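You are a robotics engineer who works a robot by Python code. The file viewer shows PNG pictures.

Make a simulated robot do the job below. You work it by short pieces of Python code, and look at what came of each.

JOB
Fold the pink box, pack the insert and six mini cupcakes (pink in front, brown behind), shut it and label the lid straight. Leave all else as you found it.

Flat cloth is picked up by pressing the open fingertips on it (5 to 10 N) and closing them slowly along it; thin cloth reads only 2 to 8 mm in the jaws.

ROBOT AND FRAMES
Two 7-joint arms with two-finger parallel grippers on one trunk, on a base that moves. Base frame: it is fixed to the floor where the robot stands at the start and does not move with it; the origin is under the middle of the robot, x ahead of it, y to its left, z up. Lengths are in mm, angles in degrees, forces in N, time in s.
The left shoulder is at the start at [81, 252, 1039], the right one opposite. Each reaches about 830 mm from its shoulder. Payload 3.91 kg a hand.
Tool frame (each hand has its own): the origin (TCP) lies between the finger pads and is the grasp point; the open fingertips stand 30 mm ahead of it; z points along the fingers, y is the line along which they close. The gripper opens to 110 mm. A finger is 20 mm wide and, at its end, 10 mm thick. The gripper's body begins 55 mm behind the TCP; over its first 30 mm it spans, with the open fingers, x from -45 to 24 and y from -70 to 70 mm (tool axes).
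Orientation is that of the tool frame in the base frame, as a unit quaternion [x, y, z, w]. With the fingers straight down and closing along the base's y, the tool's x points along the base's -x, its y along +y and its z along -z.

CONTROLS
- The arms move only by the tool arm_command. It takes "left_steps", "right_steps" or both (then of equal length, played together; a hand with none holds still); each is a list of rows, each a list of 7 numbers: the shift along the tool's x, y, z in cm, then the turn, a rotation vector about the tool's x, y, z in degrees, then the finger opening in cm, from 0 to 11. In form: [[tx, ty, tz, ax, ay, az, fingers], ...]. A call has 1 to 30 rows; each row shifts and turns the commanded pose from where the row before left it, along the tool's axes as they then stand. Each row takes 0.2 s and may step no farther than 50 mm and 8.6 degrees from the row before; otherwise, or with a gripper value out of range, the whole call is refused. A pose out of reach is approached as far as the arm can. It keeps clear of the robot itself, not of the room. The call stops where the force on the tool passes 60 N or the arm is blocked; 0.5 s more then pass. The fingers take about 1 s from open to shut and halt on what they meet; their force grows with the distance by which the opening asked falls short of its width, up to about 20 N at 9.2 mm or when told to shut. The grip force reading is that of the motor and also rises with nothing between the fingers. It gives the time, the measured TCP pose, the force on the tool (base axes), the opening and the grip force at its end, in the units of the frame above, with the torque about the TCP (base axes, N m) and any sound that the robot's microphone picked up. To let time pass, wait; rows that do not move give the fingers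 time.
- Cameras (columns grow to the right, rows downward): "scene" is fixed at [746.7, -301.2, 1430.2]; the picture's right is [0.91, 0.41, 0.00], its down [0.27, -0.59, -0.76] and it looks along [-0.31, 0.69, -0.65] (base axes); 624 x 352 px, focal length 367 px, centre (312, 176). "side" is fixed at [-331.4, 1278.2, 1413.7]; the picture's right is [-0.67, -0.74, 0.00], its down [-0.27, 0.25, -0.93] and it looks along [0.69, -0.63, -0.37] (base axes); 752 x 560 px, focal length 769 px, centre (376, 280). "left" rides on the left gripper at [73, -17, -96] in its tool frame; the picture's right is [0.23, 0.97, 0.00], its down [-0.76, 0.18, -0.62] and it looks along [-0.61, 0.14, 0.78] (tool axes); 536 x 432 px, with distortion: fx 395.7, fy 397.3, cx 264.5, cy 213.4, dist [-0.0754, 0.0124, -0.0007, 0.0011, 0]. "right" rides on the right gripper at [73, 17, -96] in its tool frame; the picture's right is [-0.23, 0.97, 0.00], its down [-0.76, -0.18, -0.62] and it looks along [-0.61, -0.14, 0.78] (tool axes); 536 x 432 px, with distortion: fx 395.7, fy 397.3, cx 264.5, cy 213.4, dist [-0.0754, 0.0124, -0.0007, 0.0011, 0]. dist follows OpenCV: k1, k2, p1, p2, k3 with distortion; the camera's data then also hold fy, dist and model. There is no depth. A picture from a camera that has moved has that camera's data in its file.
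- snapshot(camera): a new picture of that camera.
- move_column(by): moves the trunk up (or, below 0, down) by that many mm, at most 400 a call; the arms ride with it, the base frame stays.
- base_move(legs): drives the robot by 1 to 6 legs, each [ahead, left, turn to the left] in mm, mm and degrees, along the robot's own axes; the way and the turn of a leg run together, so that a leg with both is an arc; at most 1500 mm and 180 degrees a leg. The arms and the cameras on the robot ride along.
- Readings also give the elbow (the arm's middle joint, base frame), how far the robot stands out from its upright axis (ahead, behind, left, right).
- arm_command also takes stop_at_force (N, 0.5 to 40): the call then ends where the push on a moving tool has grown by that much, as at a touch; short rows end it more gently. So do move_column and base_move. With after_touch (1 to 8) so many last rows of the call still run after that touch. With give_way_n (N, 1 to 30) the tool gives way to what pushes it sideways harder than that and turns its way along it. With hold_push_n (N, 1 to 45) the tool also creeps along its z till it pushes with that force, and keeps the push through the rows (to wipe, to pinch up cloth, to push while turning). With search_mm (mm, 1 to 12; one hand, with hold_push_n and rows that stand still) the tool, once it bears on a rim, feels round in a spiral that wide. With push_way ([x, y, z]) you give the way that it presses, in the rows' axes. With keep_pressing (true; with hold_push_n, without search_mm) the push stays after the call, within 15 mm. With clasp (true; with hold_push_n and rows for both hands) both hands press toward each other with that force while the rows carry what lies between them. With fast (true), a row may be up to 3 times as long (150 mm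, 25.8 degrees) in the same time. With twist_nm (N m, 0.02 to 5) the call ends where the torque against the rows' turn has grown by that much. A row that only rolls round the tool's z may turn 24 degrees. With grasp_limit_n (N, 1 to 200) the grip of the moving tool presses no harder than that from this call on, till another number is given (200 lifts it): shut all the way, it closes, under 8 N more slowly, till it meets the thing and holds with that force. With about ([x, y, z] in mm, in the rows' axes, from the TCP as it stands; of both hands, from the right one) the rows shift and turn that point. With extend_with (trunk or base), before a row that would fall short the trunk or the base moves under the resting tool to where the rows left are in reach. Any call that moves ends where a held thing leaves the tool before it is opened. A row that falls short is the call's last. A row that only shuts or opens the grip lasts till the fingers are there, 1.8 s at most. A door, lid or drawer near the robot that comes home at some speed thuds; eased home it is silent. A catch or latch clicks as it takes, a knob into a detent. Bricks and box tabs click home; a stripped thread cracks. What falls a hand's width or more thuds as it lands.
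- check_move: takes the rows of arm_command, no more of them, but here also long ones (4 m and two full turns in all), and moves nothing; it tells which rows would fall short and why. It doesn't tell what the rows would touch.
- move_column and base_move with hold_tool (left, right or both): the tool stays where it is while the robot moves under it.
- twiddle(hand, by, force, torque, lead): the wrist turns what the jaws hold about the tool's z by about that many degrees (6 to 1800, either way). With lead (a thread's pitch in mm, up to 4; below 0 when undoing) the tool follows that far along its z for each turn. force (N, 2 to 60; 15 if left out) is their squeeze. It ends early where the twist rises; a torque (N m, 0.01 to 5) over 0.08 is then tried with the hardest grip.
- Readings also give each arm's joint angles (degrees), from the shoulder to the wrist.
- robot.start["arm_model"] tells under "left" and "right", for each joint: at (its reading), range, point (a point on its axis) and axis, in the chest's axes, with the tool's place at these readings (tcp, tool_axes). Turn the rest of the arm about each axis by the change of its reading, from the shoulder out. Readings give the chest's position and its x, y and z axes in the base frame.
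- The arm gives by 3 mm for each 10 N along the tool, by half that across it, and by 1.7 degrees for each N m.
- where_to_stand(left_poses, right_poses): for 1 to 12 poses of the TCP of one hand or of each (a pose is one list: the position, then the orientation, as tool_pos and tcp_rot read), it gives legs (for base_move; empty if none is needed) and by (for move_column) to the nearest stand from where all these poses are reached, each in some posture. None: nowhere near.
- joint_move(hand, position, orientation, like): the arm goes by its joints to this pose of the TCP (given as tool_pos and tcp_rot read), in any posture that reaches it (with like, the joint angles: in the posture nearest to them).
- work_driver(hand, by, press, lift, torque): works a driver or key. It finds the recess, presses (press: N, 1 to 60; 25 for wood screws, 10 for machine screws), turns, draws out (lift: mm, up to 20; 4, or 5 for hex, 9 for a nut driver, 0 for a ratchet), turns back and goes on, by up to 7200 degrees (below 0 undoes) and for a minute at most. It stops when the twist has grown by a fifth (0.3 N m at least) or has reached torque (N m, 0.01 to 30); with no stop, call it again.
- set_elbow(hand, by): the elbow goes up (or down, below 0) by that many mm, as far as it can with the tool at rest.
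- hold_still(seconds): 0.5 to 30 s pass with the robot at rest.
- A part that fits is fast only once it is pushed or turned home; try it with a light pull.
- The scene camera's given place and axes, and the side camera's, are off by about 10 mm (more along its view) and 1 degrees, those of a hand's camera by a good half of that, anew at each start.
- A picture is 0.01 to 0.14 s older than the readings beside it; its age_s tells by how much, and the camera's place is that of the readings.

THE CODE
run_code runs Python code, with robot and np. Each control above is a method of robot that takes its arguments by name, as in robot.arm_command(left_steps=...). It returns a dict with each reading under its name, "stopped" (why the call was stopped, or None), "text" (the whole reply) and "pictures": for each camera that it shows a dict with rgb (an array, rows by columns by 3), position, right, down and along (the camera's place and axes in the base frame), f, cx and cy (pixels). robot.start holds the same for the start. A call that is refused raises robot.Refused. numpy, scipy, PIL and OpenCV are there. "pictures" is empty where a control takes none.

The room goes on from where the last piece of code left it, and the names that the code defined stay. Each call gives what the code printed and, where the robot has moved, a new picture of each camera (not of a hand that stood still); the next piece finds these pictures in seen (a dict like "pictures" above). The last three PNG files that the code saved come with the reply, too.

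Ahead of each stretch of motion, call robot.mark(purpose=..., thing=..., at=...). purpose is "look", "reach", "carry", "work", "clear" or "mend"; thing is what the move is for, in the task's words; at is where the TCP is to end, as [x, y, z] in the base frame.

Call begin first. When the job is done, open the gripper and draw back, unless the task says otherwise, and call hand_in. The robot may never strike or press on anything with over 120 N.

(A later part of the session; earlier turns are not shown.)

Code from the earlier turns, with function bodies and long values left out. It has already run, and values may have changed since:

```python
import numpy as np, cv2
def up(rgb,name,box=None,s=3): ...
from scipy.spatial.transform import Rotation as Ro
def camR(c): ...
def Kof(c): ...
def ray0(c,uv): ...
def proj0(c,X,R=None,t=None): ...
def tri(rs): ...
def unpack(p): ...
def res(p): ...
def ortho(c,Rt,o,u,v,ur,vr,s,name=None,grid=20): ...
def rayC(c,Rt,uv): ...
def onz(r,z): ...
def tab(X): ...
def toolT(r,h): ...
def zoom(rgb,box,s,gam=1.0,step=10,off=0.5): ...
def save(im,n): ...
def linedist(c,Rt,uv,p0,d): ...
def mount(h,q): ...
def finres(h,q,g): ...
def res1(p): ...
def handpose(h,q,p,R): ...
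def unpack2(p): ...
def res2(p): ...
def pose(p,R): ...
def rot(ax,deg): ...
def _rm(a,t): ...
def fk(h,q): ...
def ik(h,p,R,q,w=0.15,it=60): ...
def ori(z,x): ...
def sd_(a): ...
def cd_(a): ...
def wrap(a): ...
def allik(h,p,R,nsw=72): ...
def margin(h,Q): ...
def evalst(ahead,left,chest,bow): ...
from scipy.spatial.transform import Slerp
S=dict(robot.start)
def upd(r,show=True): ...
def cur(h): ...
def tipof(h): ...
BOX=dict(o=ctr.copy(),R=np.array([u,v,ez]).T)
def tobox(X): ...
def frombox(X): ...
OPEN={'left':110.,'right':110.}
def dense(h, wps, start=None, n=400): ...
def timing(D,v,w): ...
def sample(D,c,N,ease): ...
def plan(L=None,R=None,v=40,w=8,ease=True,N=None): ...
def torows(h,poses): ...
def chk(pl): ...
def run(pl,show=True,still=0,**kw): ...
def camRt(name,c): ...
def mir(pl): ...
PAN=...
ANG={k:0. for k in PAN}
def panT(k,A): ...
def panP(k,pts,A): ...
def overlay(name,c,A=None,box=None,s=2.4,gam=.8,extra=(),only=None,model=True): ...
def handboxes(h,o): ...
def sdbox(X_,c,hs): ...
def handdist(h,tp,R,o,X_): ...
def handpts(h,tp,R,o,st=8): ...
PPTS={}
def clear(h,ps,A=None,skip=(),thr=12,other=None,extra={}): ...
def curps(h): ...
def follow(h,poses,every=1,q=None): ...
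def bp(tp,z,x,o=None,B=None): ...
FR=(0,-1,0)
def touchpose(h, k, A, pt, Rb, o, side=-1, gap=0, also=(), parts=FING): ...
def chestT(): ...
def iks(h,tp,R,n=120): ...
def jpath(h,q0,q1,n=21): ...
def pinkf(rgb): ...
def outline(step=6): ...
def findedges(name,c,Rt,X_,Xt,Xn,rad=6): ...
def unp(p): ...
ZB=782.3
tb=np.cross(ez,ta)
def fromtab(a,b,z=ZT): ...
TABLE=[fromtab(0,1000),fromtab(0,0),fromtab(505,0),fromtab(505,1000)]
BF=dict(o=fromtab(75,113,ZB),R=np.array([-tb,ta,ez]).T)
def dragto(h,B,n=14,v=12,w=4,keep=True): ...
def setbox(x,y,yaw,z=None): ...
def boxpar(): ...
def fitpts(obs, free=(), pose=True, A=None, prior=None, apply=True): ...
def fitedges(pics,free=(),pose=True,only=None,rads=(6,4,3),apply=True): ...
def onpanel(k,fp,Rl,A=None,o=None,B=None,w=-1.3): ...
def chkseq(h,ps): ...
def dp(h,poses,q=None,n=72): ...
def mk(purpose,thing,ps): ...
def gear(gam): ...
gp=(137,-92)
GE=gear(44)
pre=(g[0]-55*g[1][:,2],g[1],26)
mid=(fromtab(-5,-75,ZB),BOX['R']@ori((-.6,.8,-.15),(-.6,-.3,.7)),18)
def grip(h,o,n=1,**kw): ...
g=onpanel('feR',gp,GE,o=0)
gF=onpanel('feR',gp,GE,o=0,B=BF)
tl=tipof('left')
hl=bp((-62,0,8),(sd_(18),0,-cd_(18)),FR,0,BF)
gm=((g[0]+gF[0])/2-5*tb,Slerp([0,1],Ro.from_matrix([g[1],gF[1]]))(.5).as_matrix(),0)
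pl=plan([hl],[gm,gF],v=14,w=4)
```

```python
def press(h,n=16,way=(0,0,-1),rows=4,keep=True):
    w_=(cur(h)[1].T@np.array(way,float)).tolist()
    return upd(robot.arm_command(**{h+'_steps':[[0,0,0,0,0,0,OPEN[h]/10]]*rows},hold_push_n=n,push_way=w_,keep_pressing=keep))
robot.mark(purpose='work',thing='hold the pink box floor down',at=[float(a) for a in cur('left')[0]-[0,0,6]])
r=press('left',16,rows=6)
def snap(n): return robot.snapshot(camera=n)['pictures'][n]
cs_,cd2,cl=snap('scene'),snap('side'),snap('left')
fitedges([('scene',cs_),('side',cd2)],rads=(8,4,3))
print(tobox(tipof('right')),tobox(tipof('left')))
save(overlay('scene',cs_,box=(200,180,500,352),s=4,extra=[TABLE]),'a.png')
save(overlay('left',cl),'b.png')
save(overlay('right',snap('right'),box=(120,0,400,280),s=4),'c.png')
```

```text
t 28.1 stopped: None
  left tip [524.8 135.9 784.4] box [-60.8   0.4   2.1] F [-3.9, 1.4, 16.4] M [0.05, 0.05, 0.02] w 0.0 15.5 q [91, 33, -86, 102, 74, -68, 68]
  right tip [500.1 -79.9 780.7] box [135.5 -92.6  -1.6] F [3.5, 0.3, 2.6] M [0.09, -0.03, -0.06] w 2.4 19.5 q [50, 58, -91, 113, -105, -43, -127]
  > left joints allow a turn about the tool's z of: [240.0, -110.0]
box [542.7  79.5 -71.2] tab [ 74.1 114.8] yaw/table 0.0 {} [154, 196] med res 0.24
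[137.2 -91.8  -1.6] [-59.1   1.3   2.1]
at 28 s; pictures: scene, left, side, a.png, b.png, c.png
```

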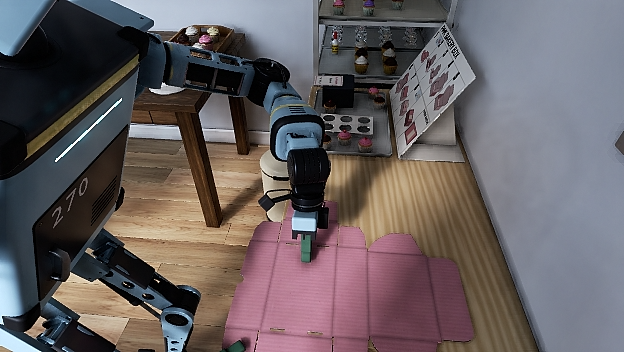

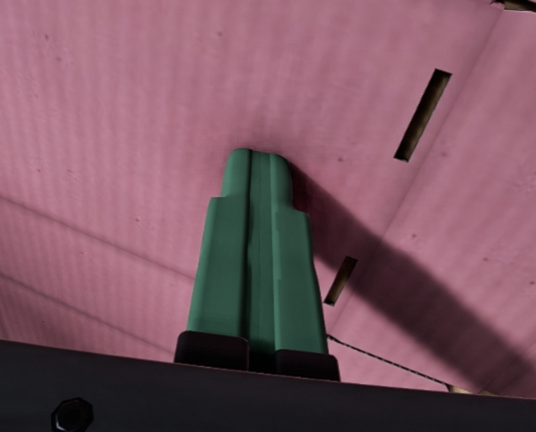

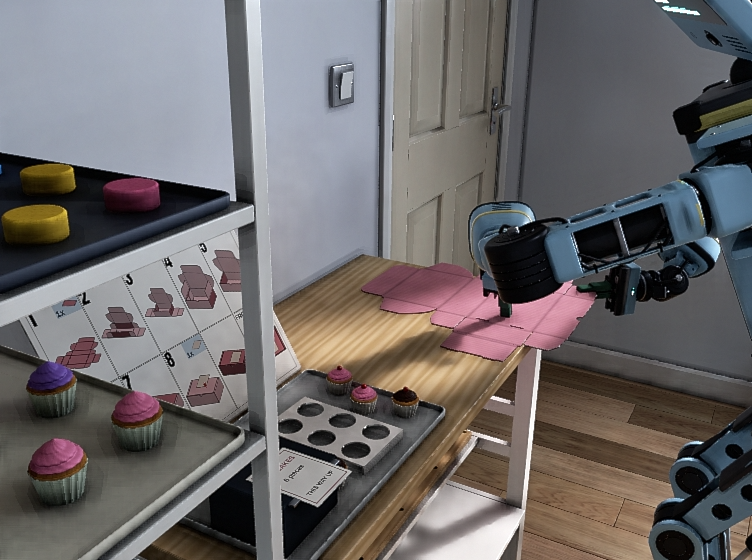

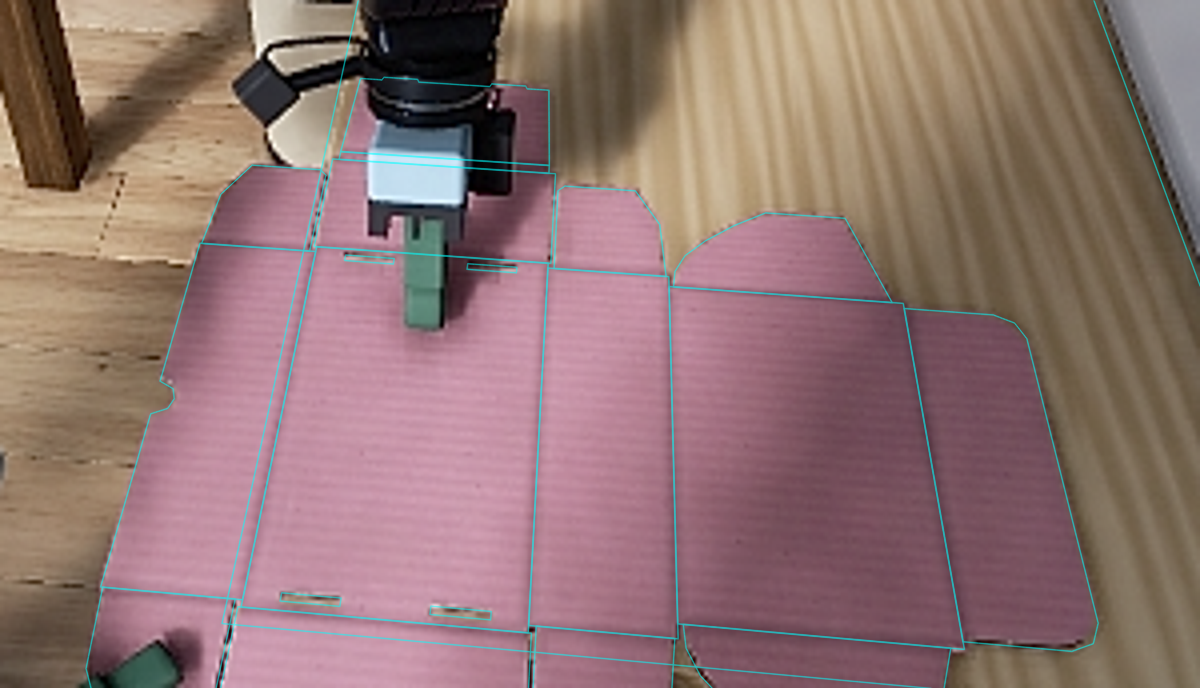

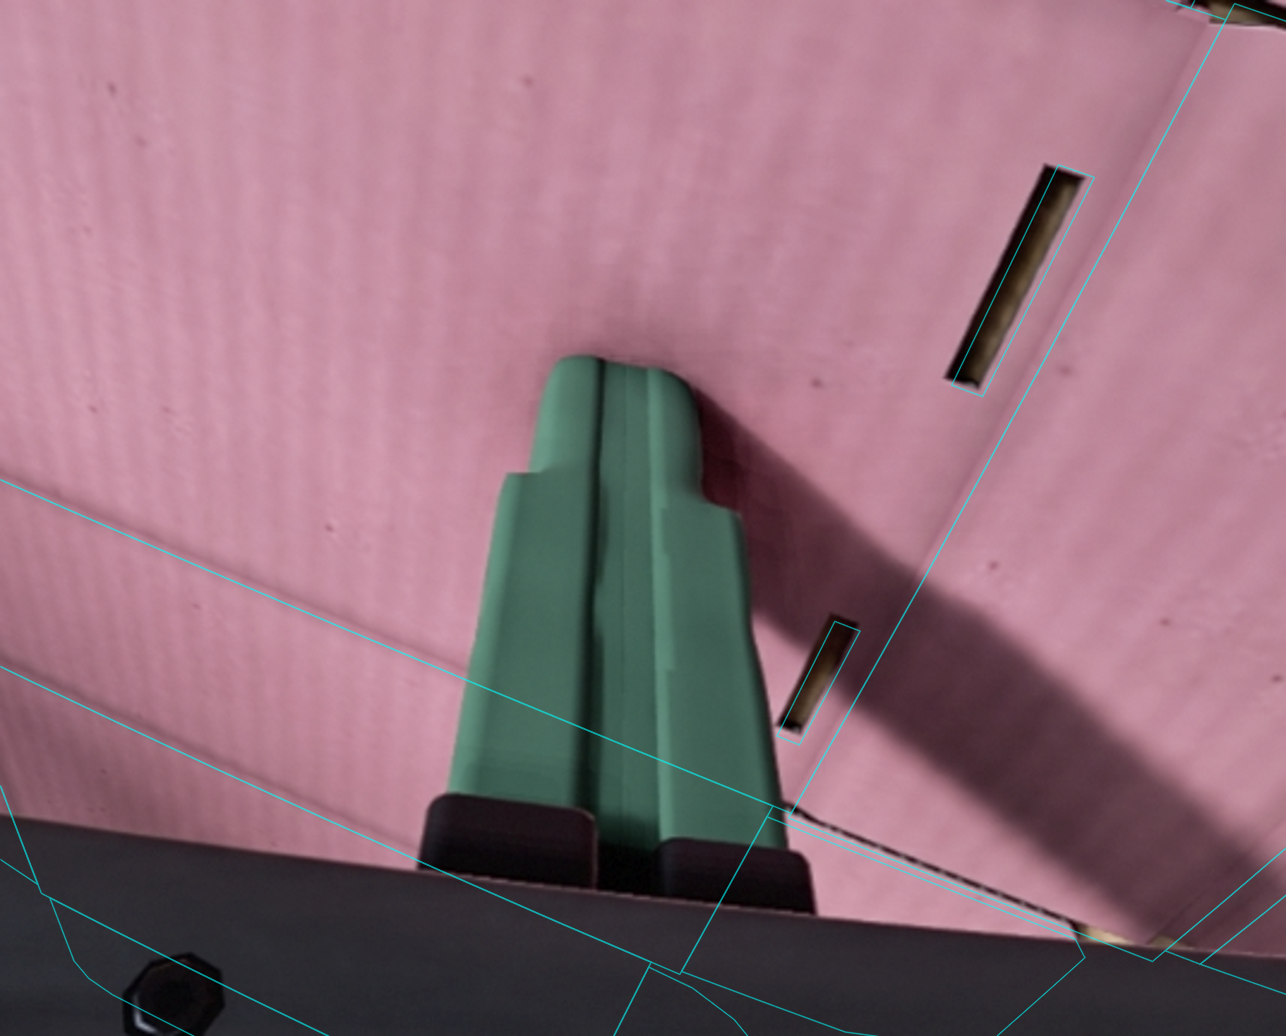

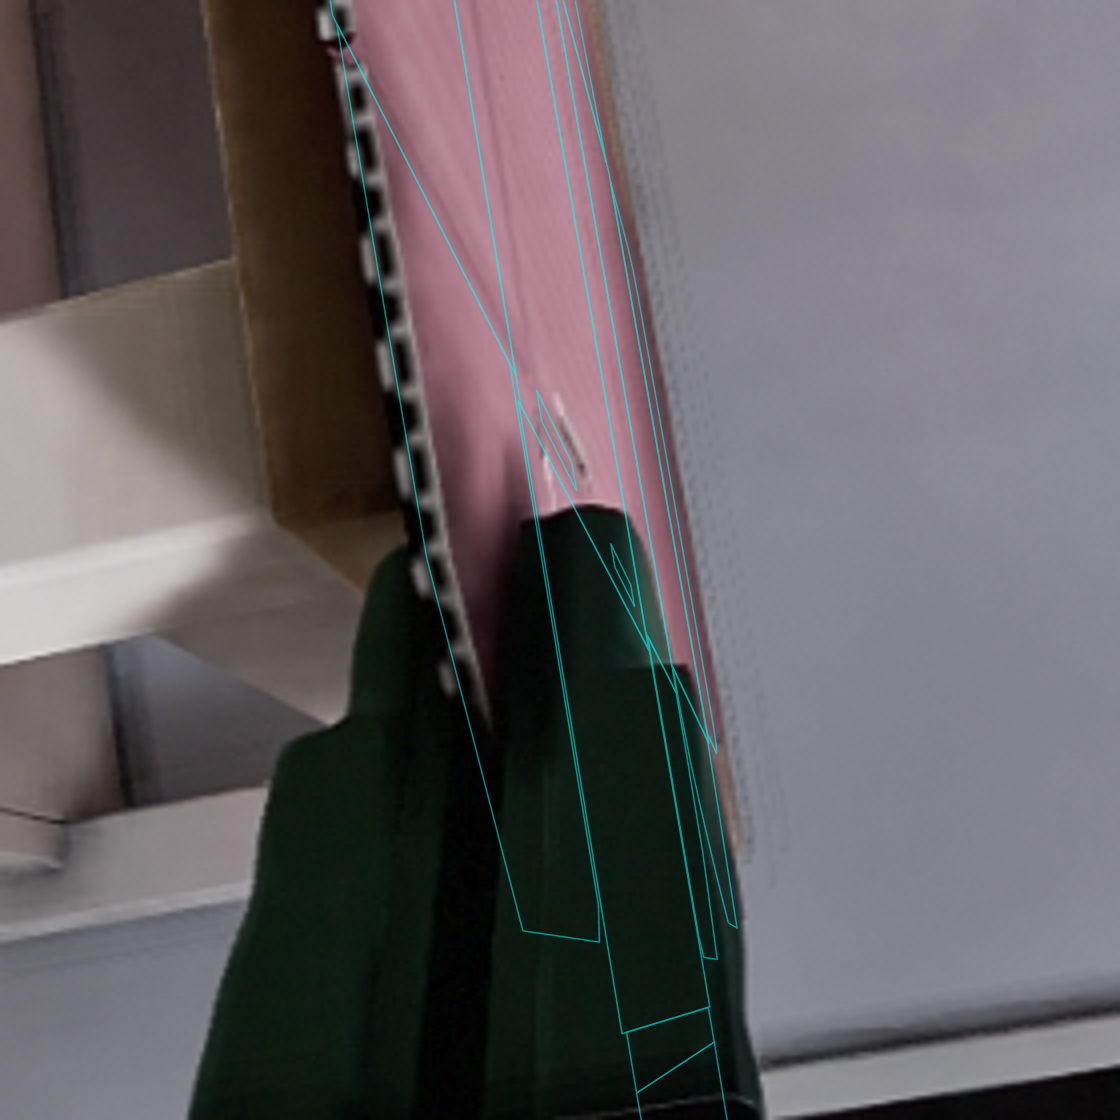

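```python
def hingeM(h,k,A=None):
    A=ANG if A is None else A; par,hp,ax,_=PAN[k]; Rp,t=panT(par,A); p=frombox(Rp@[*hp,0]+t); a=BOX['R']@Rp@[*ax,0]
    F=np.array(S[h+'_wrist_force']); M=np.array(S[h+'_ft_torque']); return float(a@(M+np.cross((cur(h)[0]-p)/1000,F)))
ps=[onpanel('feR',gp,gear(44),dict(ANG,front=a),5.0) for a in [0,0,4]+list(np.linspace(10,108,15))+[112]]
pl={'right':ps}; chk(pl); mk('work','fold up the front wall of the pink box',ps[-1])
r=run(pl,still=3); ANG['front']=112; print('M',hingeM('right','front'))
```

```text
check: every row is in reach
t 34.6 stopped: None
  left tip [525.1 135.7 784.5] box [-58.8   1.5   2.2] F [-2.2, 0.6, 14.9] M [0.01, 0.09, -0.02] w 0.0 16.0 q [91, 33, -86, 102, 74, -68, 68]
  right tip [530.6 -68.9 805.8] box [136.6 -59.4  23.5] F [1.1, 1.3, 2.7] M [0.06, -0.13, -0.03] w 7.5 5.4 q [50, 33, -28, 99, -92, 94, -44]
  > right joints allow a turn about the tool's z of: [220.0, -120.0]
M -0.11967451347954688
at 35 s; pictures: scene, right, side
```

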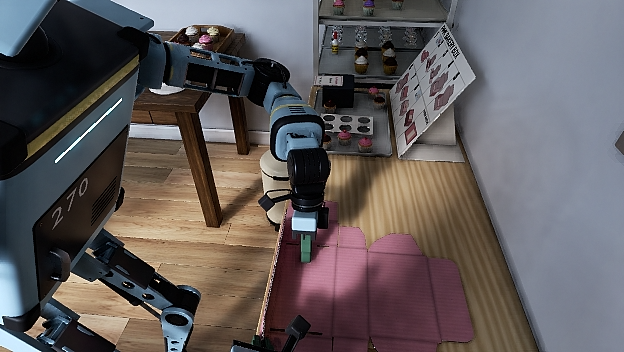

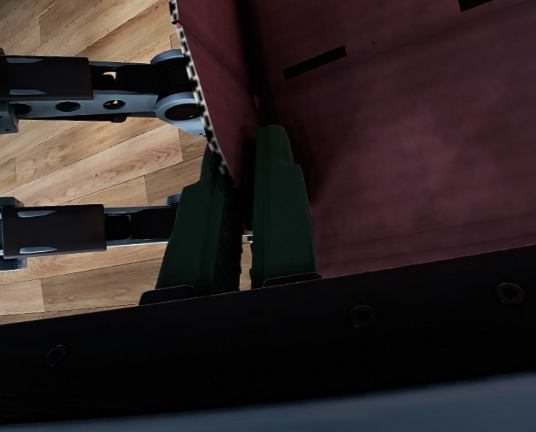

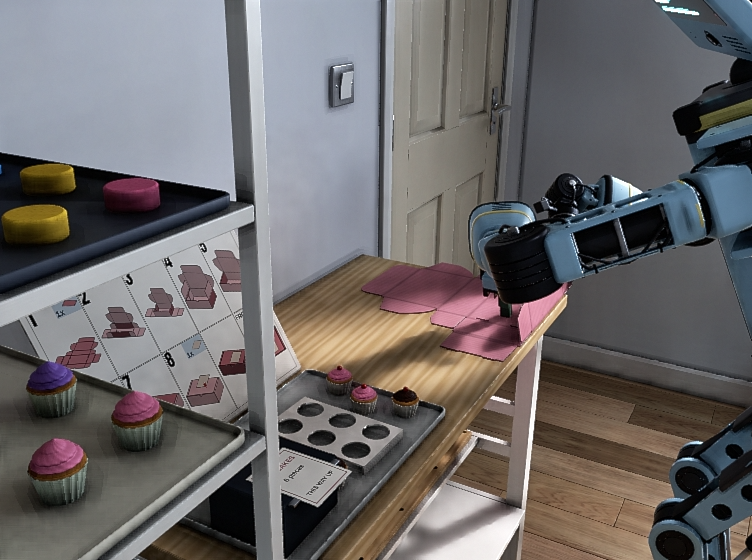

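```python
def edge(k,a,b,A): return frombox(panP(k,[a,b],A))
ex_=[edge('front',(-104,-134),(104,-134),dict(ANG,front=a)) for a in (80,90,100,110)]
save(overlay('scene',seen['scene'],box=(230,190,350,352),s=6,extra=ex_,only=['base']),'a.png')
ex_=[frombox(panP('feL',PAN['feL'][3],dict(ANG,front=a))) for a in (90,100,110)]
save(overlay('side',seen['side'],box=(470,270,590,370),s=8,extra=ex_,only=['base','outL']),'b.png')
ex_=[edge('front',(-104,-134),(140,-131),dict(ANG,front=a)) for a in (90,100,110)]
save(overlay('right',seen['right'],box=(100,0,536,300),s=3,gam=.5,extra=ex_,only=['base','slot0R','slot1R']),'c.png')
```

```text
at 35 s; pictures: a.png, b.png, c.png
```

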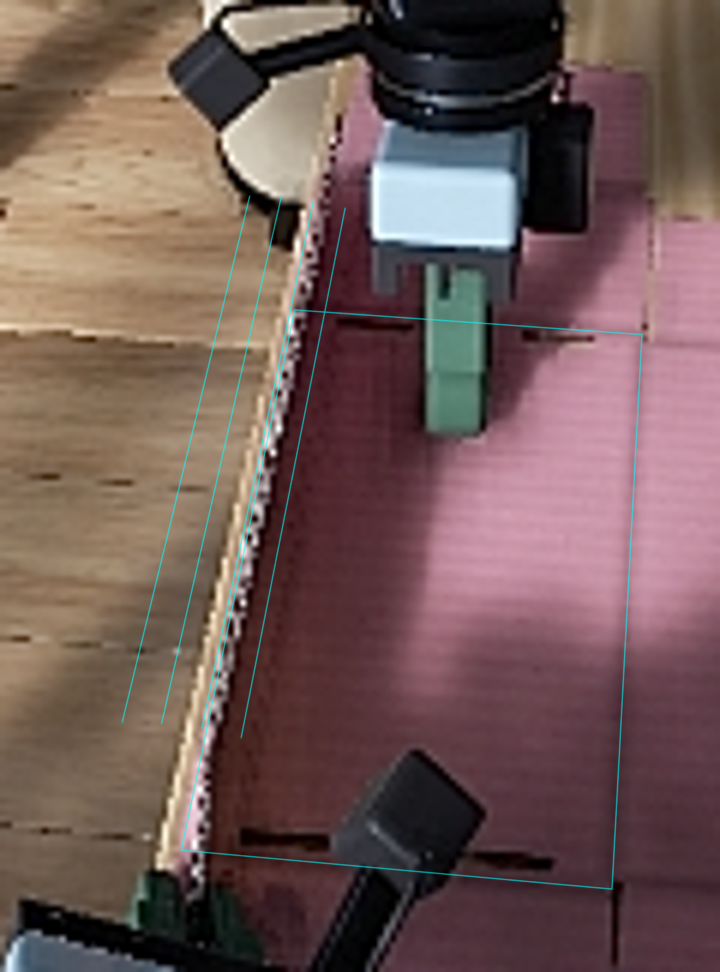

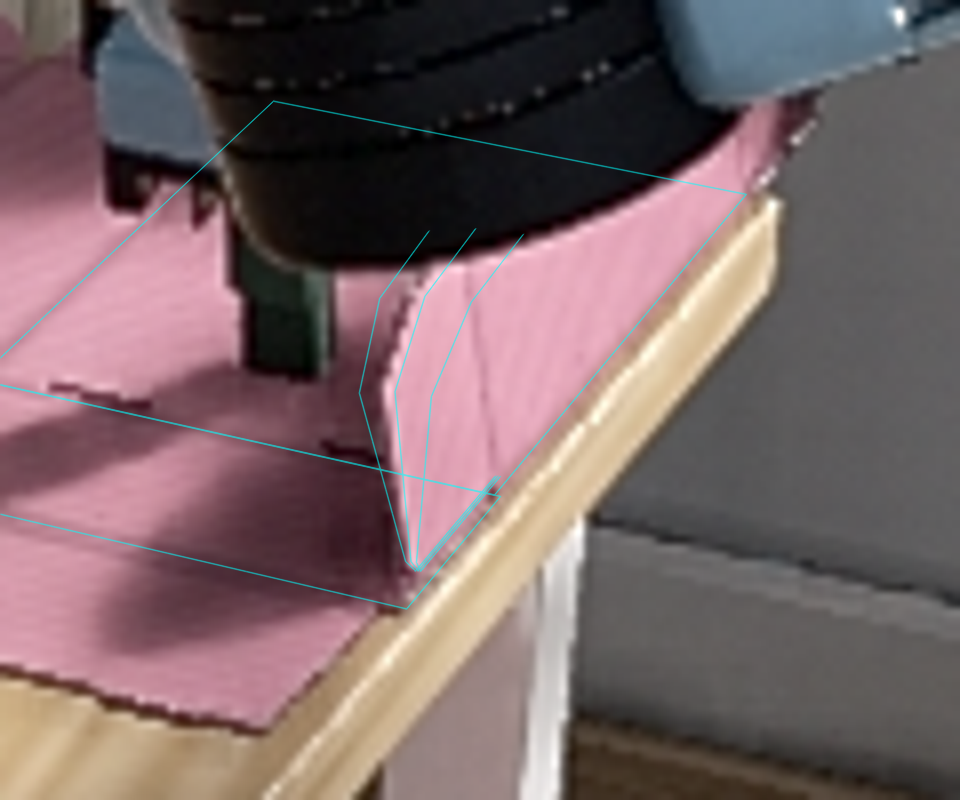

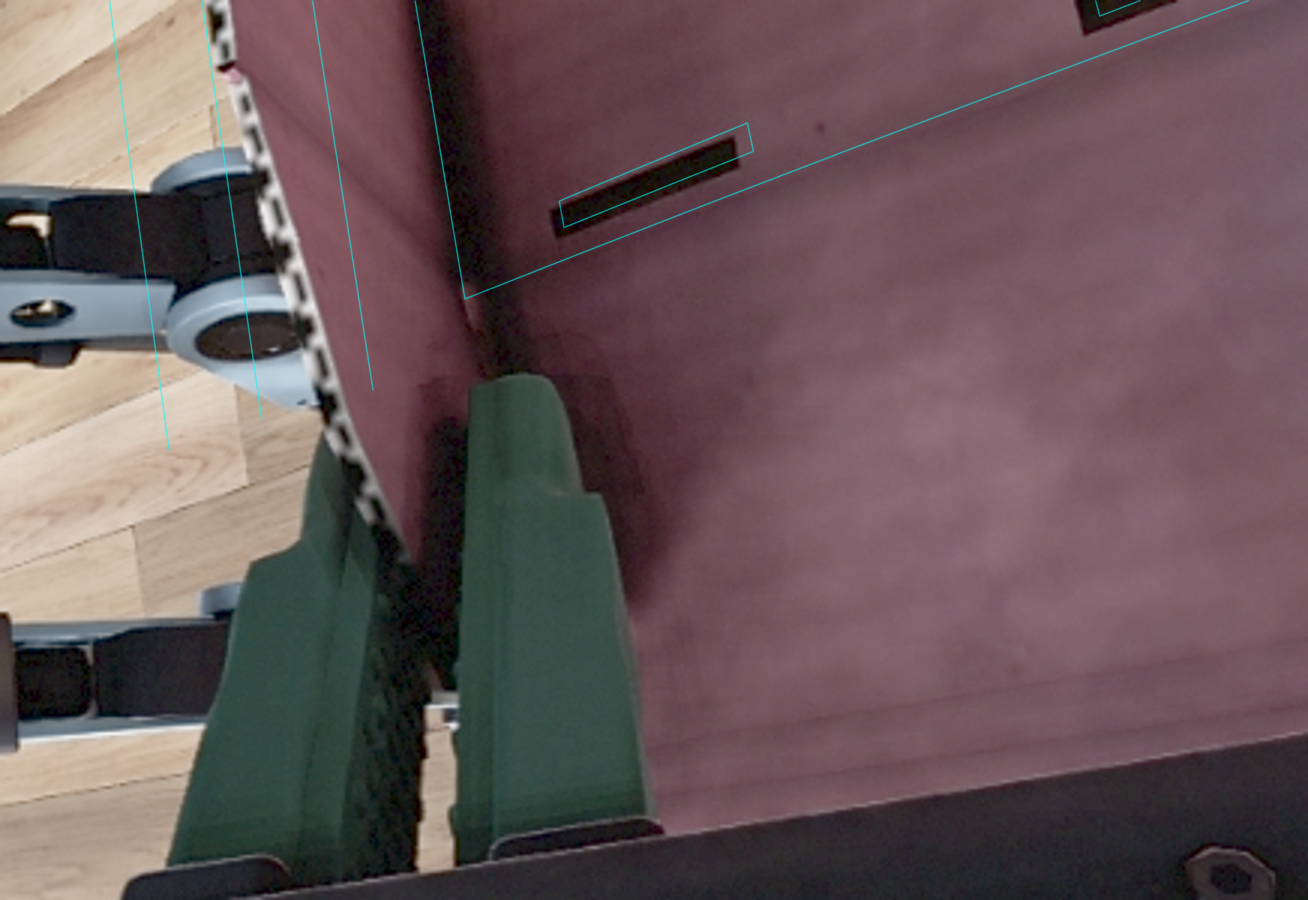

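```python
ps=[onpanel('feR',gp,gear(44),dict(ANG,front=a),o) for a,o in ((106,10),(99,22),(92,36))]
r=run({'right':ps},still=2)
def showfront(angs=(70,80,90,100)):
    ex_=[edge('front',(-104,-134),(104,-134),dict(ANG,front=a)) for a in angs]
    a=overlay('scene',snap('scene'),box=(220,190,340,352),s=5,extra=ex_,only=['base'])
    ex_=[frombox(panP('feL',PAN['feL'][3],dict(ANG,front=a))) for a in angs]
    b=overlay('side',snap('side'),box=(470,270,590,378),s=7.5,extra=ex_,only=['base','outL'])
    save(np.hstack([a,b]),'a.png')
showfront()
```

```text
t 35.8 stopped: None
  left tip [525.2 135.7 784.5] box [-58.8   1.5   2.2] F [-2.8, 0.7, 14.6] M [0.0, 0.07, -0.01] w 0.0 15.4 q [91, 33, -86, 102, 74, -68, 68]
  right tip [524.2 -72.  805.6] box [137.5 -66.4  23.3] F [-1.1, 0.4, -0.5] M [0.02, -0.04, 0.01] w 36.6 0.7 q [41, 37, -25, 114, -102, 83, -52]
  > right joints allow a turn about the tool's z of: [230.0, -120.0]
at 36 s; pictures: scene, right, side, a.png
```

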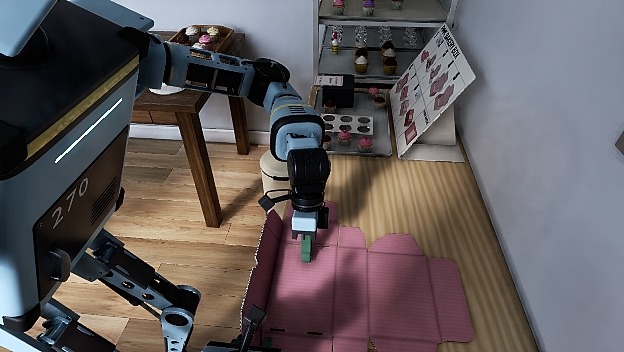

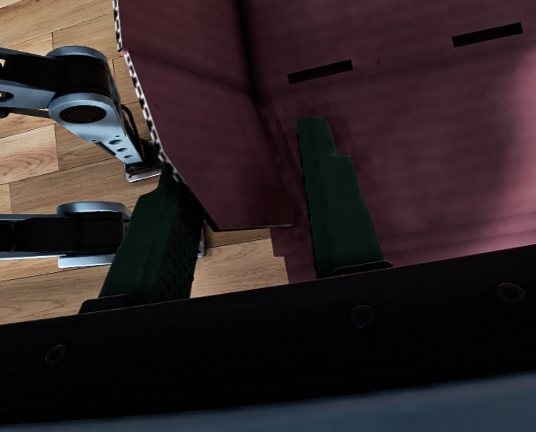

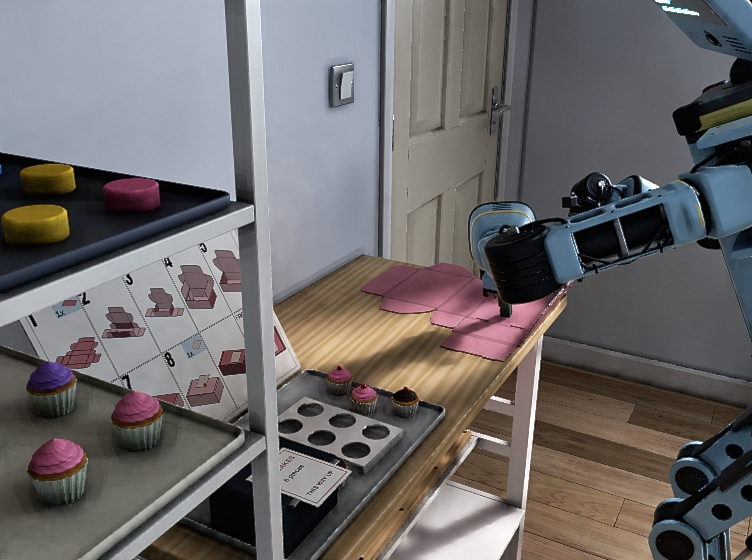

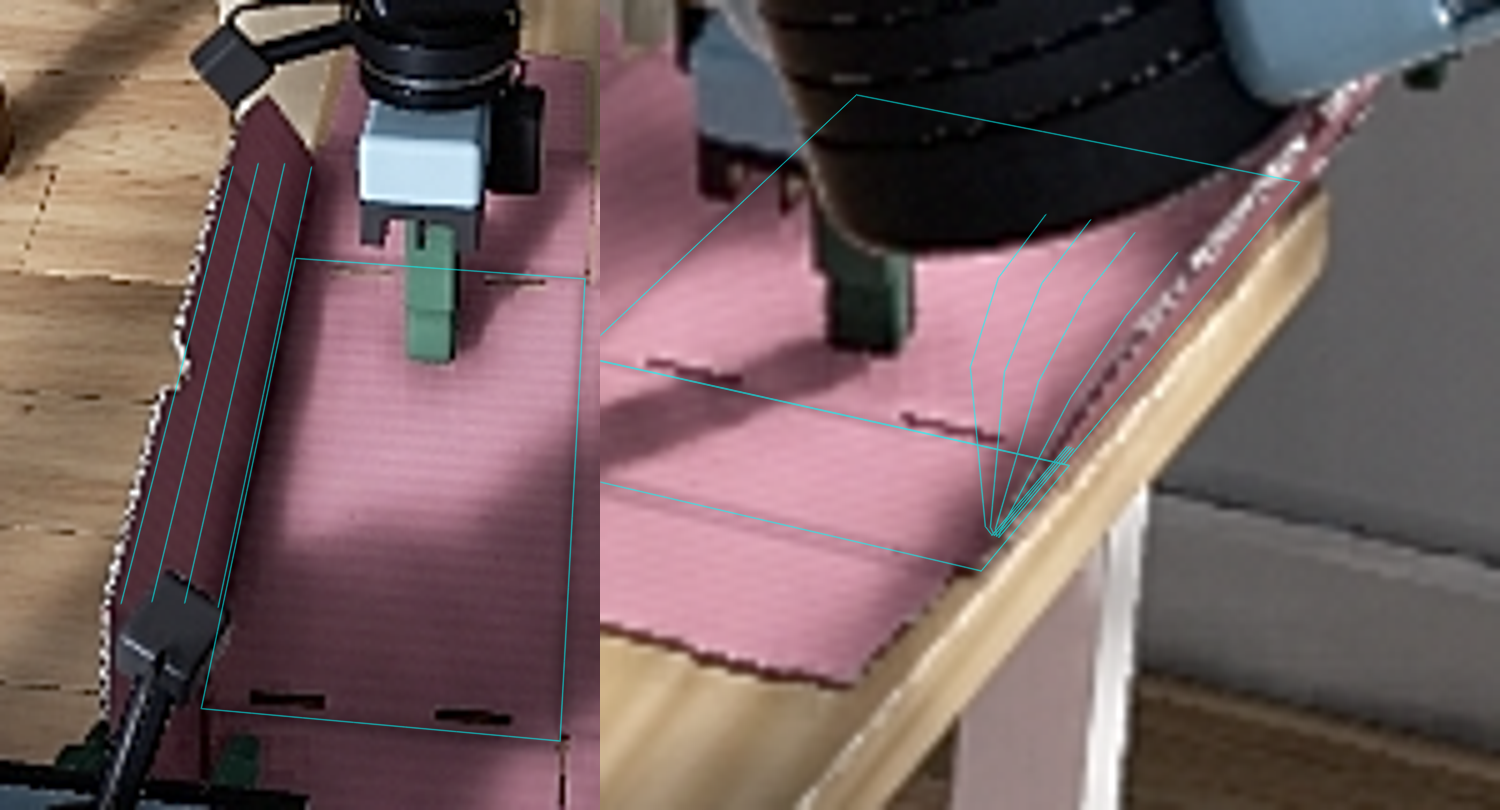

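```python
print('M',hingeM('right','front'))
r=grip('right',84,3)
print('M',hingeM('right','front'))
showfront((30,40,50,60,70))
```

```text
M -0.08475351246612835
t 36.9 stopped: None
  left tip [525.2 135.7 784.5] box [-58.8   1.5   2.2] F [-2.9, 0.6, 14.3] M [0.02, 0.12, 0.01] w 0.0 15.7 q [91, 33, -86, 102, 74, -68, 68]
  right tip [524.8 -71.6 805.6] box [137.3 -65.7  23.3] F [-0.1, -0.7, 0.0] M [-0.02, 0.03, -0.03] w 84.1 0.1 q [41, 37, -25, 114, -102, 83, -52]
  > right joints allow a turn about the tool's z of: [230.0, -120.0]
M 0.020456983484432922
at 37 s; pictures: scene, right, side, a.png
```

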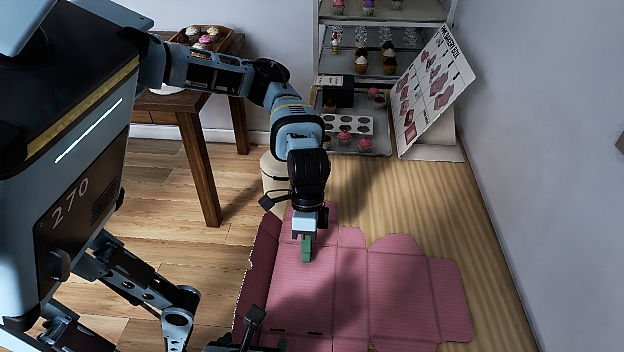

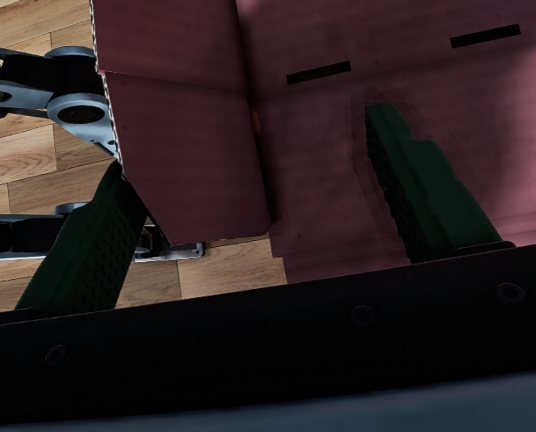

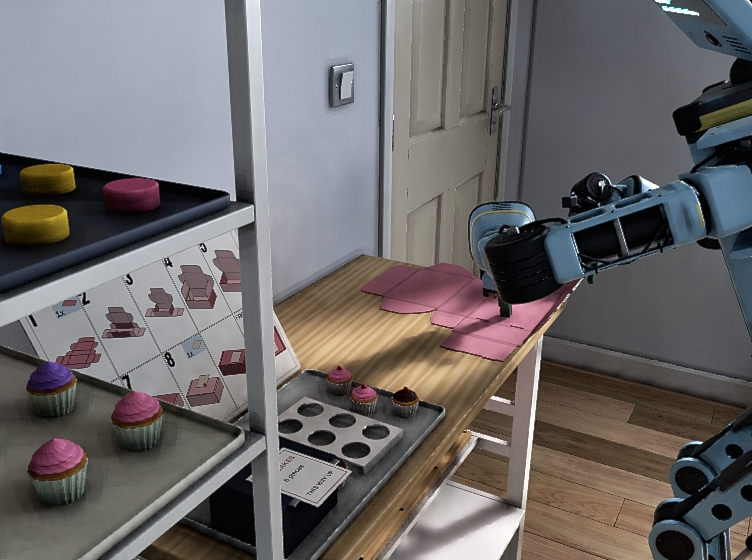

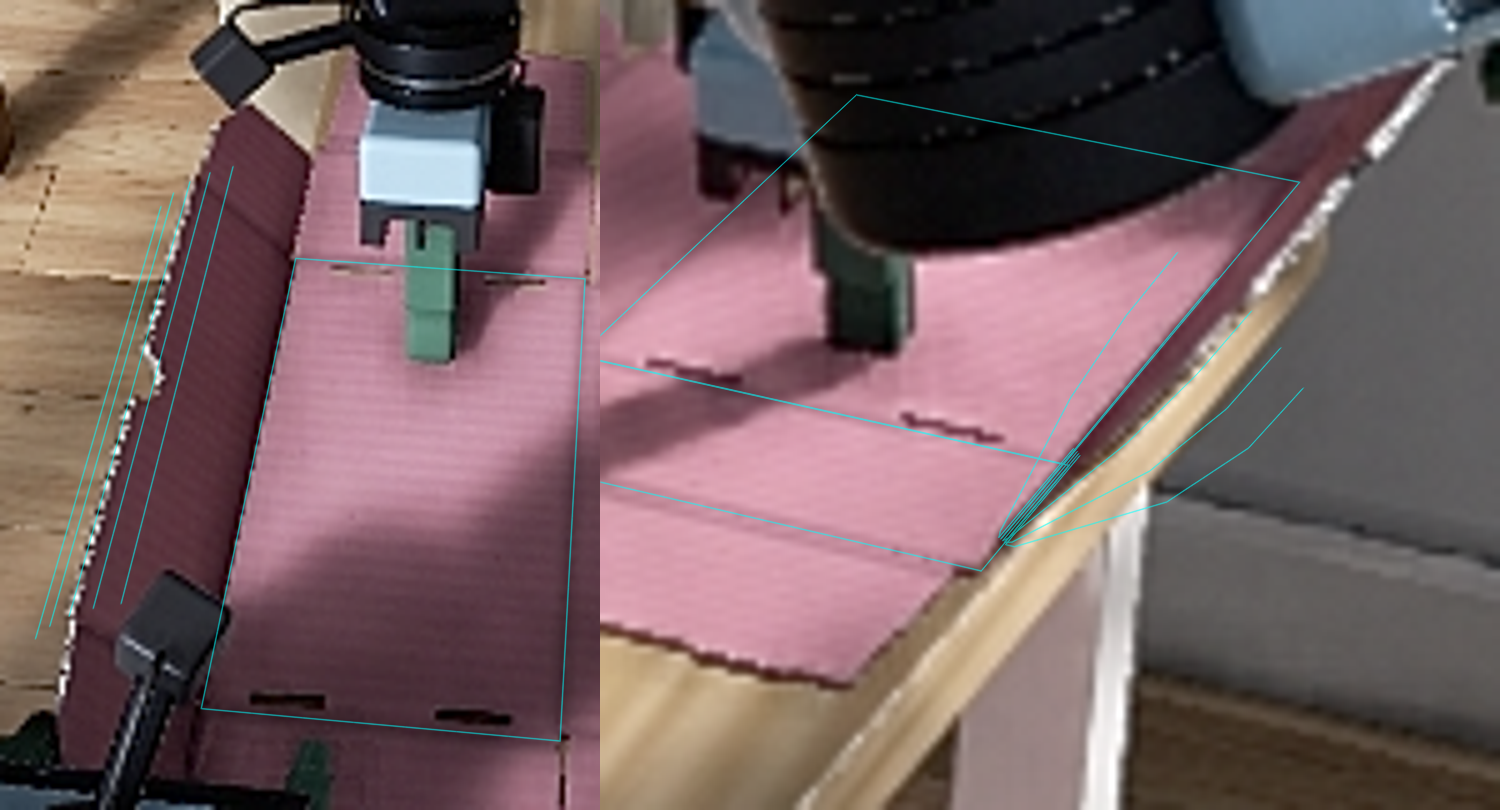

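```python
ANG.update(front=52,feR=0)
Rb=BOX['R'].T@cur('right')[1]; print(Rb.round(2).tolist())
holdL=bp((-60,32,2),(sd_(18),0,-cd_(18)),FR,0)
def fingerpose(h,k,A,pt,Rb,o,fs,side=-1,gap=0,also=()):
    # like touchpose, for one finger (fs=+1/-1) of an open hand; pt: where that fingertip is over the panel
    Rp,t=panT(k,A); n=Rp[:,2]*side; p0=panP(k,[pt],A)[0]-fs*(o/2+5)*Rb[:,1]; X_=np.vstack([panP(j,PPTS[j],A) for j in (k,)+tuple(also)]); d=70.
    parts=('tip+','fin+') if fs>0 else('tip-','fin-')
    for _ in range(200):
        hd=handdist(h,p0+n*d,Rb,o,X_); m=min(hd[a].min() for a in parts)-1.3
        if m<.1 or d<-60: break
        d-=max(m,.1)
    return (frombox(p0+n*(d+gap)),BOX['R']@Rb,o)
fs=1 if Rb[1,1]<0 else -1; print('outer finger',fs)
ps=[]
for th,pu,o,gam in ((52,120,84,44),(65,100,84,42),(80,88,80,40),(95,84,76,38),(110,84,70,36),(122,84,64,35),(134,84,58,35),(145,84,52,35)):
    A=dict(ANG,front=th); Rb_=ori((-sd_(gam),0,-cd_(gam)),(-1,0,0))
    p_=fingerpose('right','front',A,(pu,-66.5-(42 if th<70 else 47)),Rb_,o,fs); ps.append(p_)
    print(th,tobox(p_[0]),clear('right',p_,A,other=holdL),clear('left',holdL,A,skip=('base','table')))
print(chkseq('right',ps))
```

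```text
[[-0.72, -0.0, -0.69], [0.03, 1.0, -0.03], [0.69, -0.04, -0.72]]
outer finger -1
52 [120.   25.4  88.4] [] []
65 [100.  -51.3  31.5] ['tip-/front 1', 'fin-/feR -2'] []
80 [ 88.  -40.8  44.3] ['tip-/front 1', 'fin-/feR 1'] []
95 [ 84.  -27.3  47.5] ['tip-/front 1', 'tip-/feR 3'] []
110 [ 84.  -18.   46.9] ['tip-/front 1', 'tip-/feR 5'] []
122 [ 84.  -10.8  43.7] ['tip-/front 1', 'tip-/feR 6'] []
134 [84.  -5.4 39.2] ['tip-/front 1', 'tip-/feR 8'] []
145 [84.  -1.9 33.9] ['tip-/front 1', 'tip-/feR 9'] []
every row is in reach
at 37 s; pictures: scene, side
```

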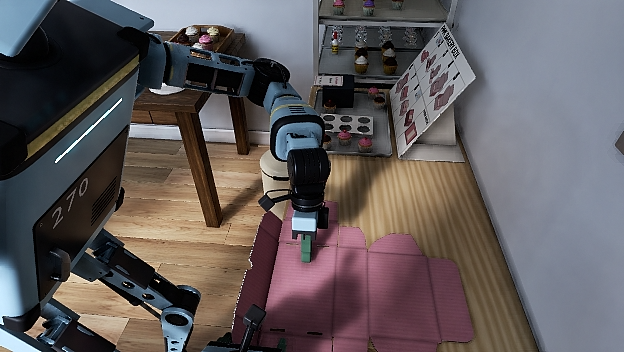

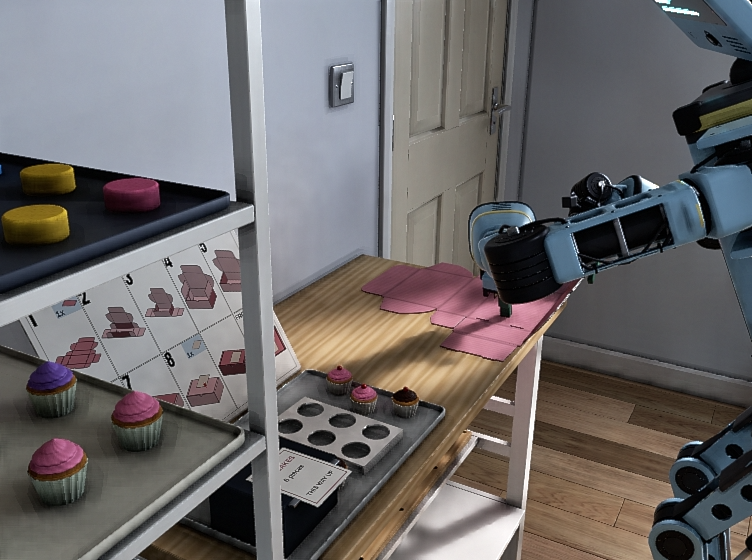

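```python
def rehold(h,tp,n=24,lift=6):
    t0=tipof(h); up_=np.array([0,0,lift]); Rm=Slerp([0,1],Ro.from_matrix([cur(h)[1],tp[1]]))([.15,.85]).as_matrix()
    w=[(t0+up_+.1*(tp[0]-t0),Rm[0],None),(tp[0]+up_-.1*(tp[0]-t0),Rm[1],tp[2]),(tp[0]+[0,0,1.5],tp[1],tp[2])]
    run(plan(**{'L' if h=='left' else 'R':w},v=22),show=False); return press(h,n,rows=4)
mk('work','hold the pink box floor down',holdL)
r=rehold('left',holdL)
ps=[]
for th,pu,o,gam in ((66,104,84,42),(80,84,80,40),(95,74,76,38),(110,72,70,36),(122,72,64,35),(134,72,58,35),(145,72,52,35)):
    A=dict(ANG,front=th); Rb_=ori((-sd_(gam),0,-cd_(gam)),(-1,0,0))
    ps.append(fingerpose('right','front',A,(pu,-66.5-(42 if th<70 else 47)),Rb_,o,-1,also=('feR',)))
mk('work','crease the front wall of the pink box',ps[-1])
r=run(plan(None,ps,v=13,w=6),still=2); FW=ps; print('M',hingeM('right','front'))
showfront((130,140,150))
```

```text
t 38.7 stopped: None
  left tip [550.6 146.6 784.4] box [-60.9  29.1   2.1] F [-7.3, -2.0, 24.7] M [-0.07, 0.25, -0.03] w 0.0 15.4 q [92, 31, -84, 94, 78, -69, 62]
  right tip [523.9 -72.  805.6] box [137.4 -66.7  23.3] F [-0.5, -0.6, 0.8] M [0.0, 0.03, 0.01] w 84.1 0.1 q [41, 37, -25, 114, -102, 83, -52]
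  > left joints allow a turn about the tool's z of: [230.0, -110.0]
t 41.2 stopped: None
  left tip [551.9 147.  784.2] box [-60.8  30.5   1.9] F [-5.3, 0.3, 23.6] M [-0.06, 0.17, 0.02] w 0.0 15.7 q [92, 31, -84, 94, 78, -68, 62]
  right tip [563.5  12.2 819.9] box [70.4 -2.  37.6] F [-2.4, -0.7, 5.1] M [-0.03, 0.24, 0.03] w 52.7 1.3 q [58, 25, -37, 103, -113, 89, -44]
  > right joints allow a turn about the tool's z of: [230.0, -130.0]
M -0.2488210594334905
at 41 s; pictures: scene, right, left, side, a.png
```

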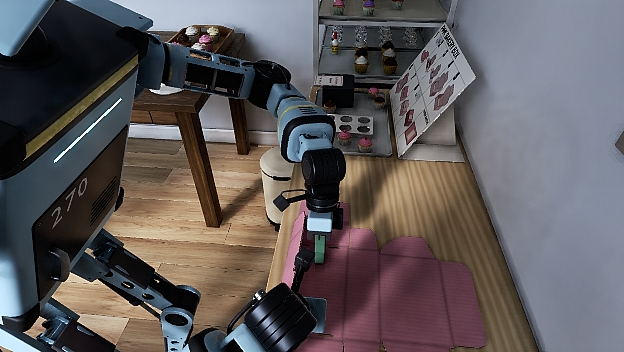

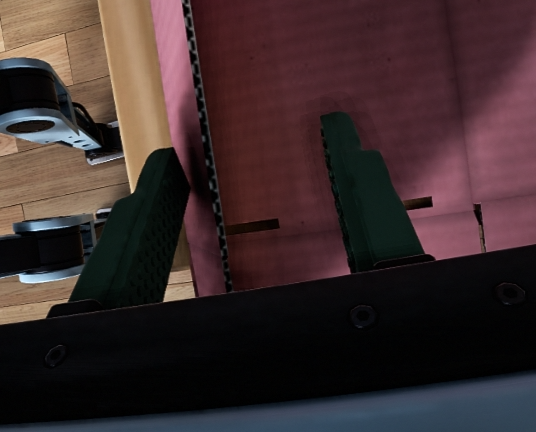

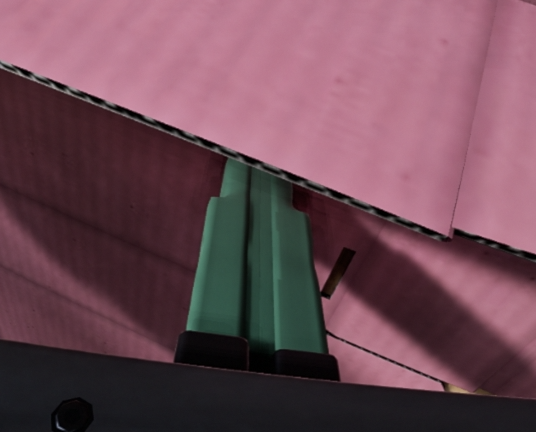

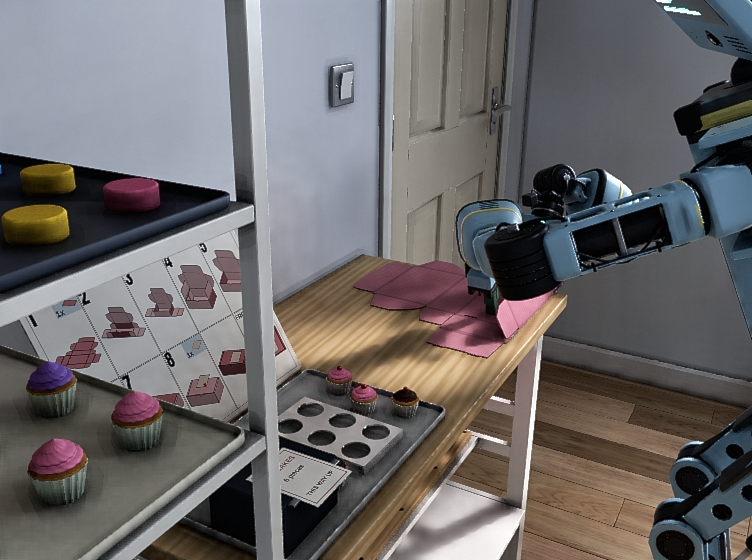

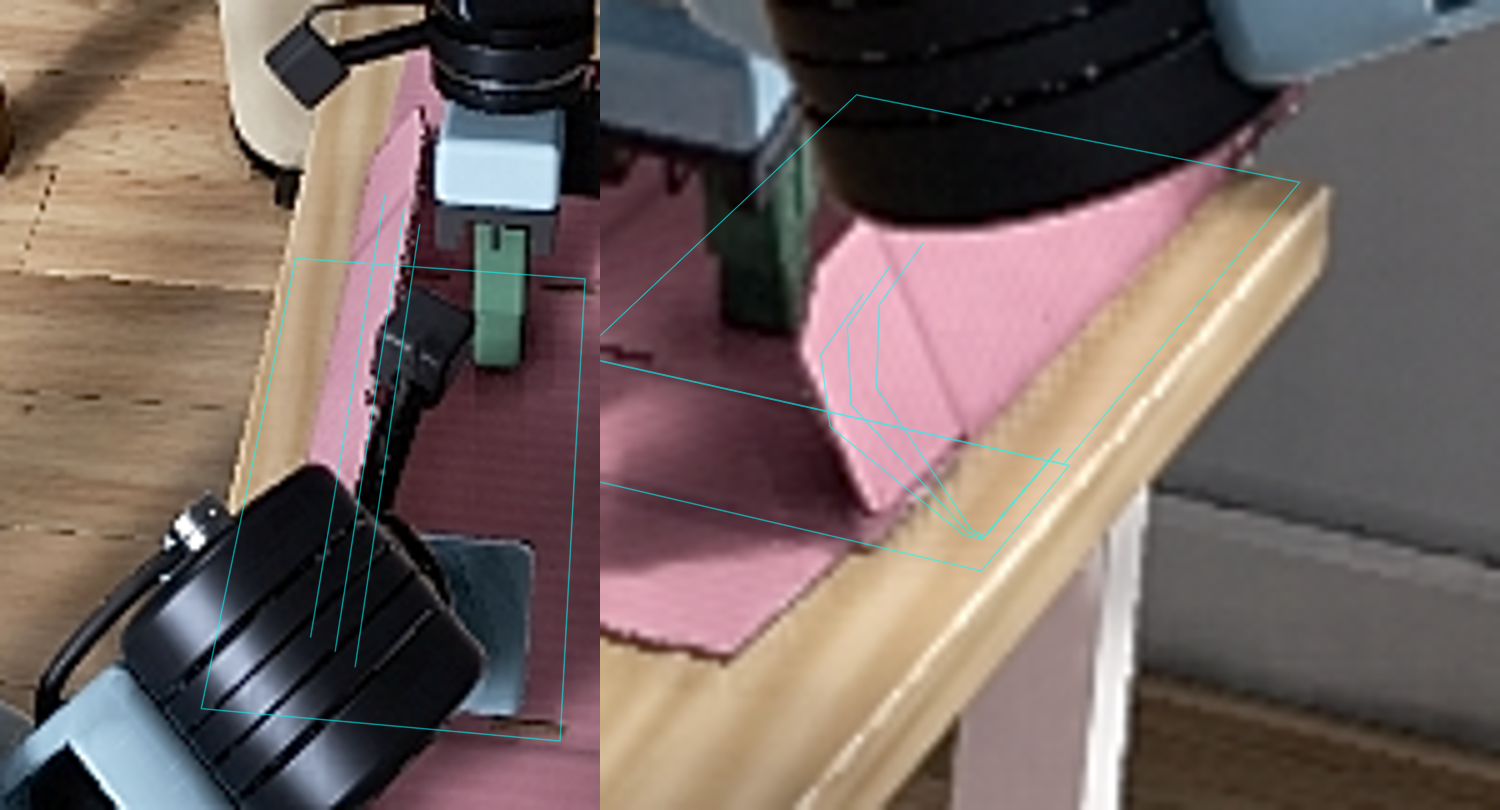

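```python
b_=boxpar(); o_=frombox((0,28,0)); setbox(o_[0],o_[1],b_[2]); ANG['front']=120
flat=[k for k in PAN if k not in('front','feL','feR')]
fitedges([('scene',seen['scene']),('side',seen['side'])],only=flat,rads=(8,4,3))
c=seen['left']; c2=seen['side']
fitpts([('left',c,'front',(-104,-134),(447,238)),('side',c2,'feL',(-167,-116),(470+(800-600)/7.5,270+345/7.5))],free=['front'],pose=False)
print('M',hingeM('right','front'),tobox(tipof('left')),tobox(tipof('right')))
save(overlay('left',c,s=2),'a.png'); save(overlay('right',seen['right'],s=2,gam=.6),'b.png')
```

```text
box [563.9  86.4 -73. ] tab [ 96.4 114.4] yaw/table -1.8 {} [92, 133] med res 0.20
box [563.9  86.3 -72.9] tab [ 96.4 114.4] yaw/table -1.7 {'front': np.float64(119.9)} res [ 5.   7.7 -0.1  1. ]
M -0.14788217715875493 [-61.5   6.4   1.9] [ 70.7 -22.1  37.6]
at 41 s; pictures: a.png, b.png
```

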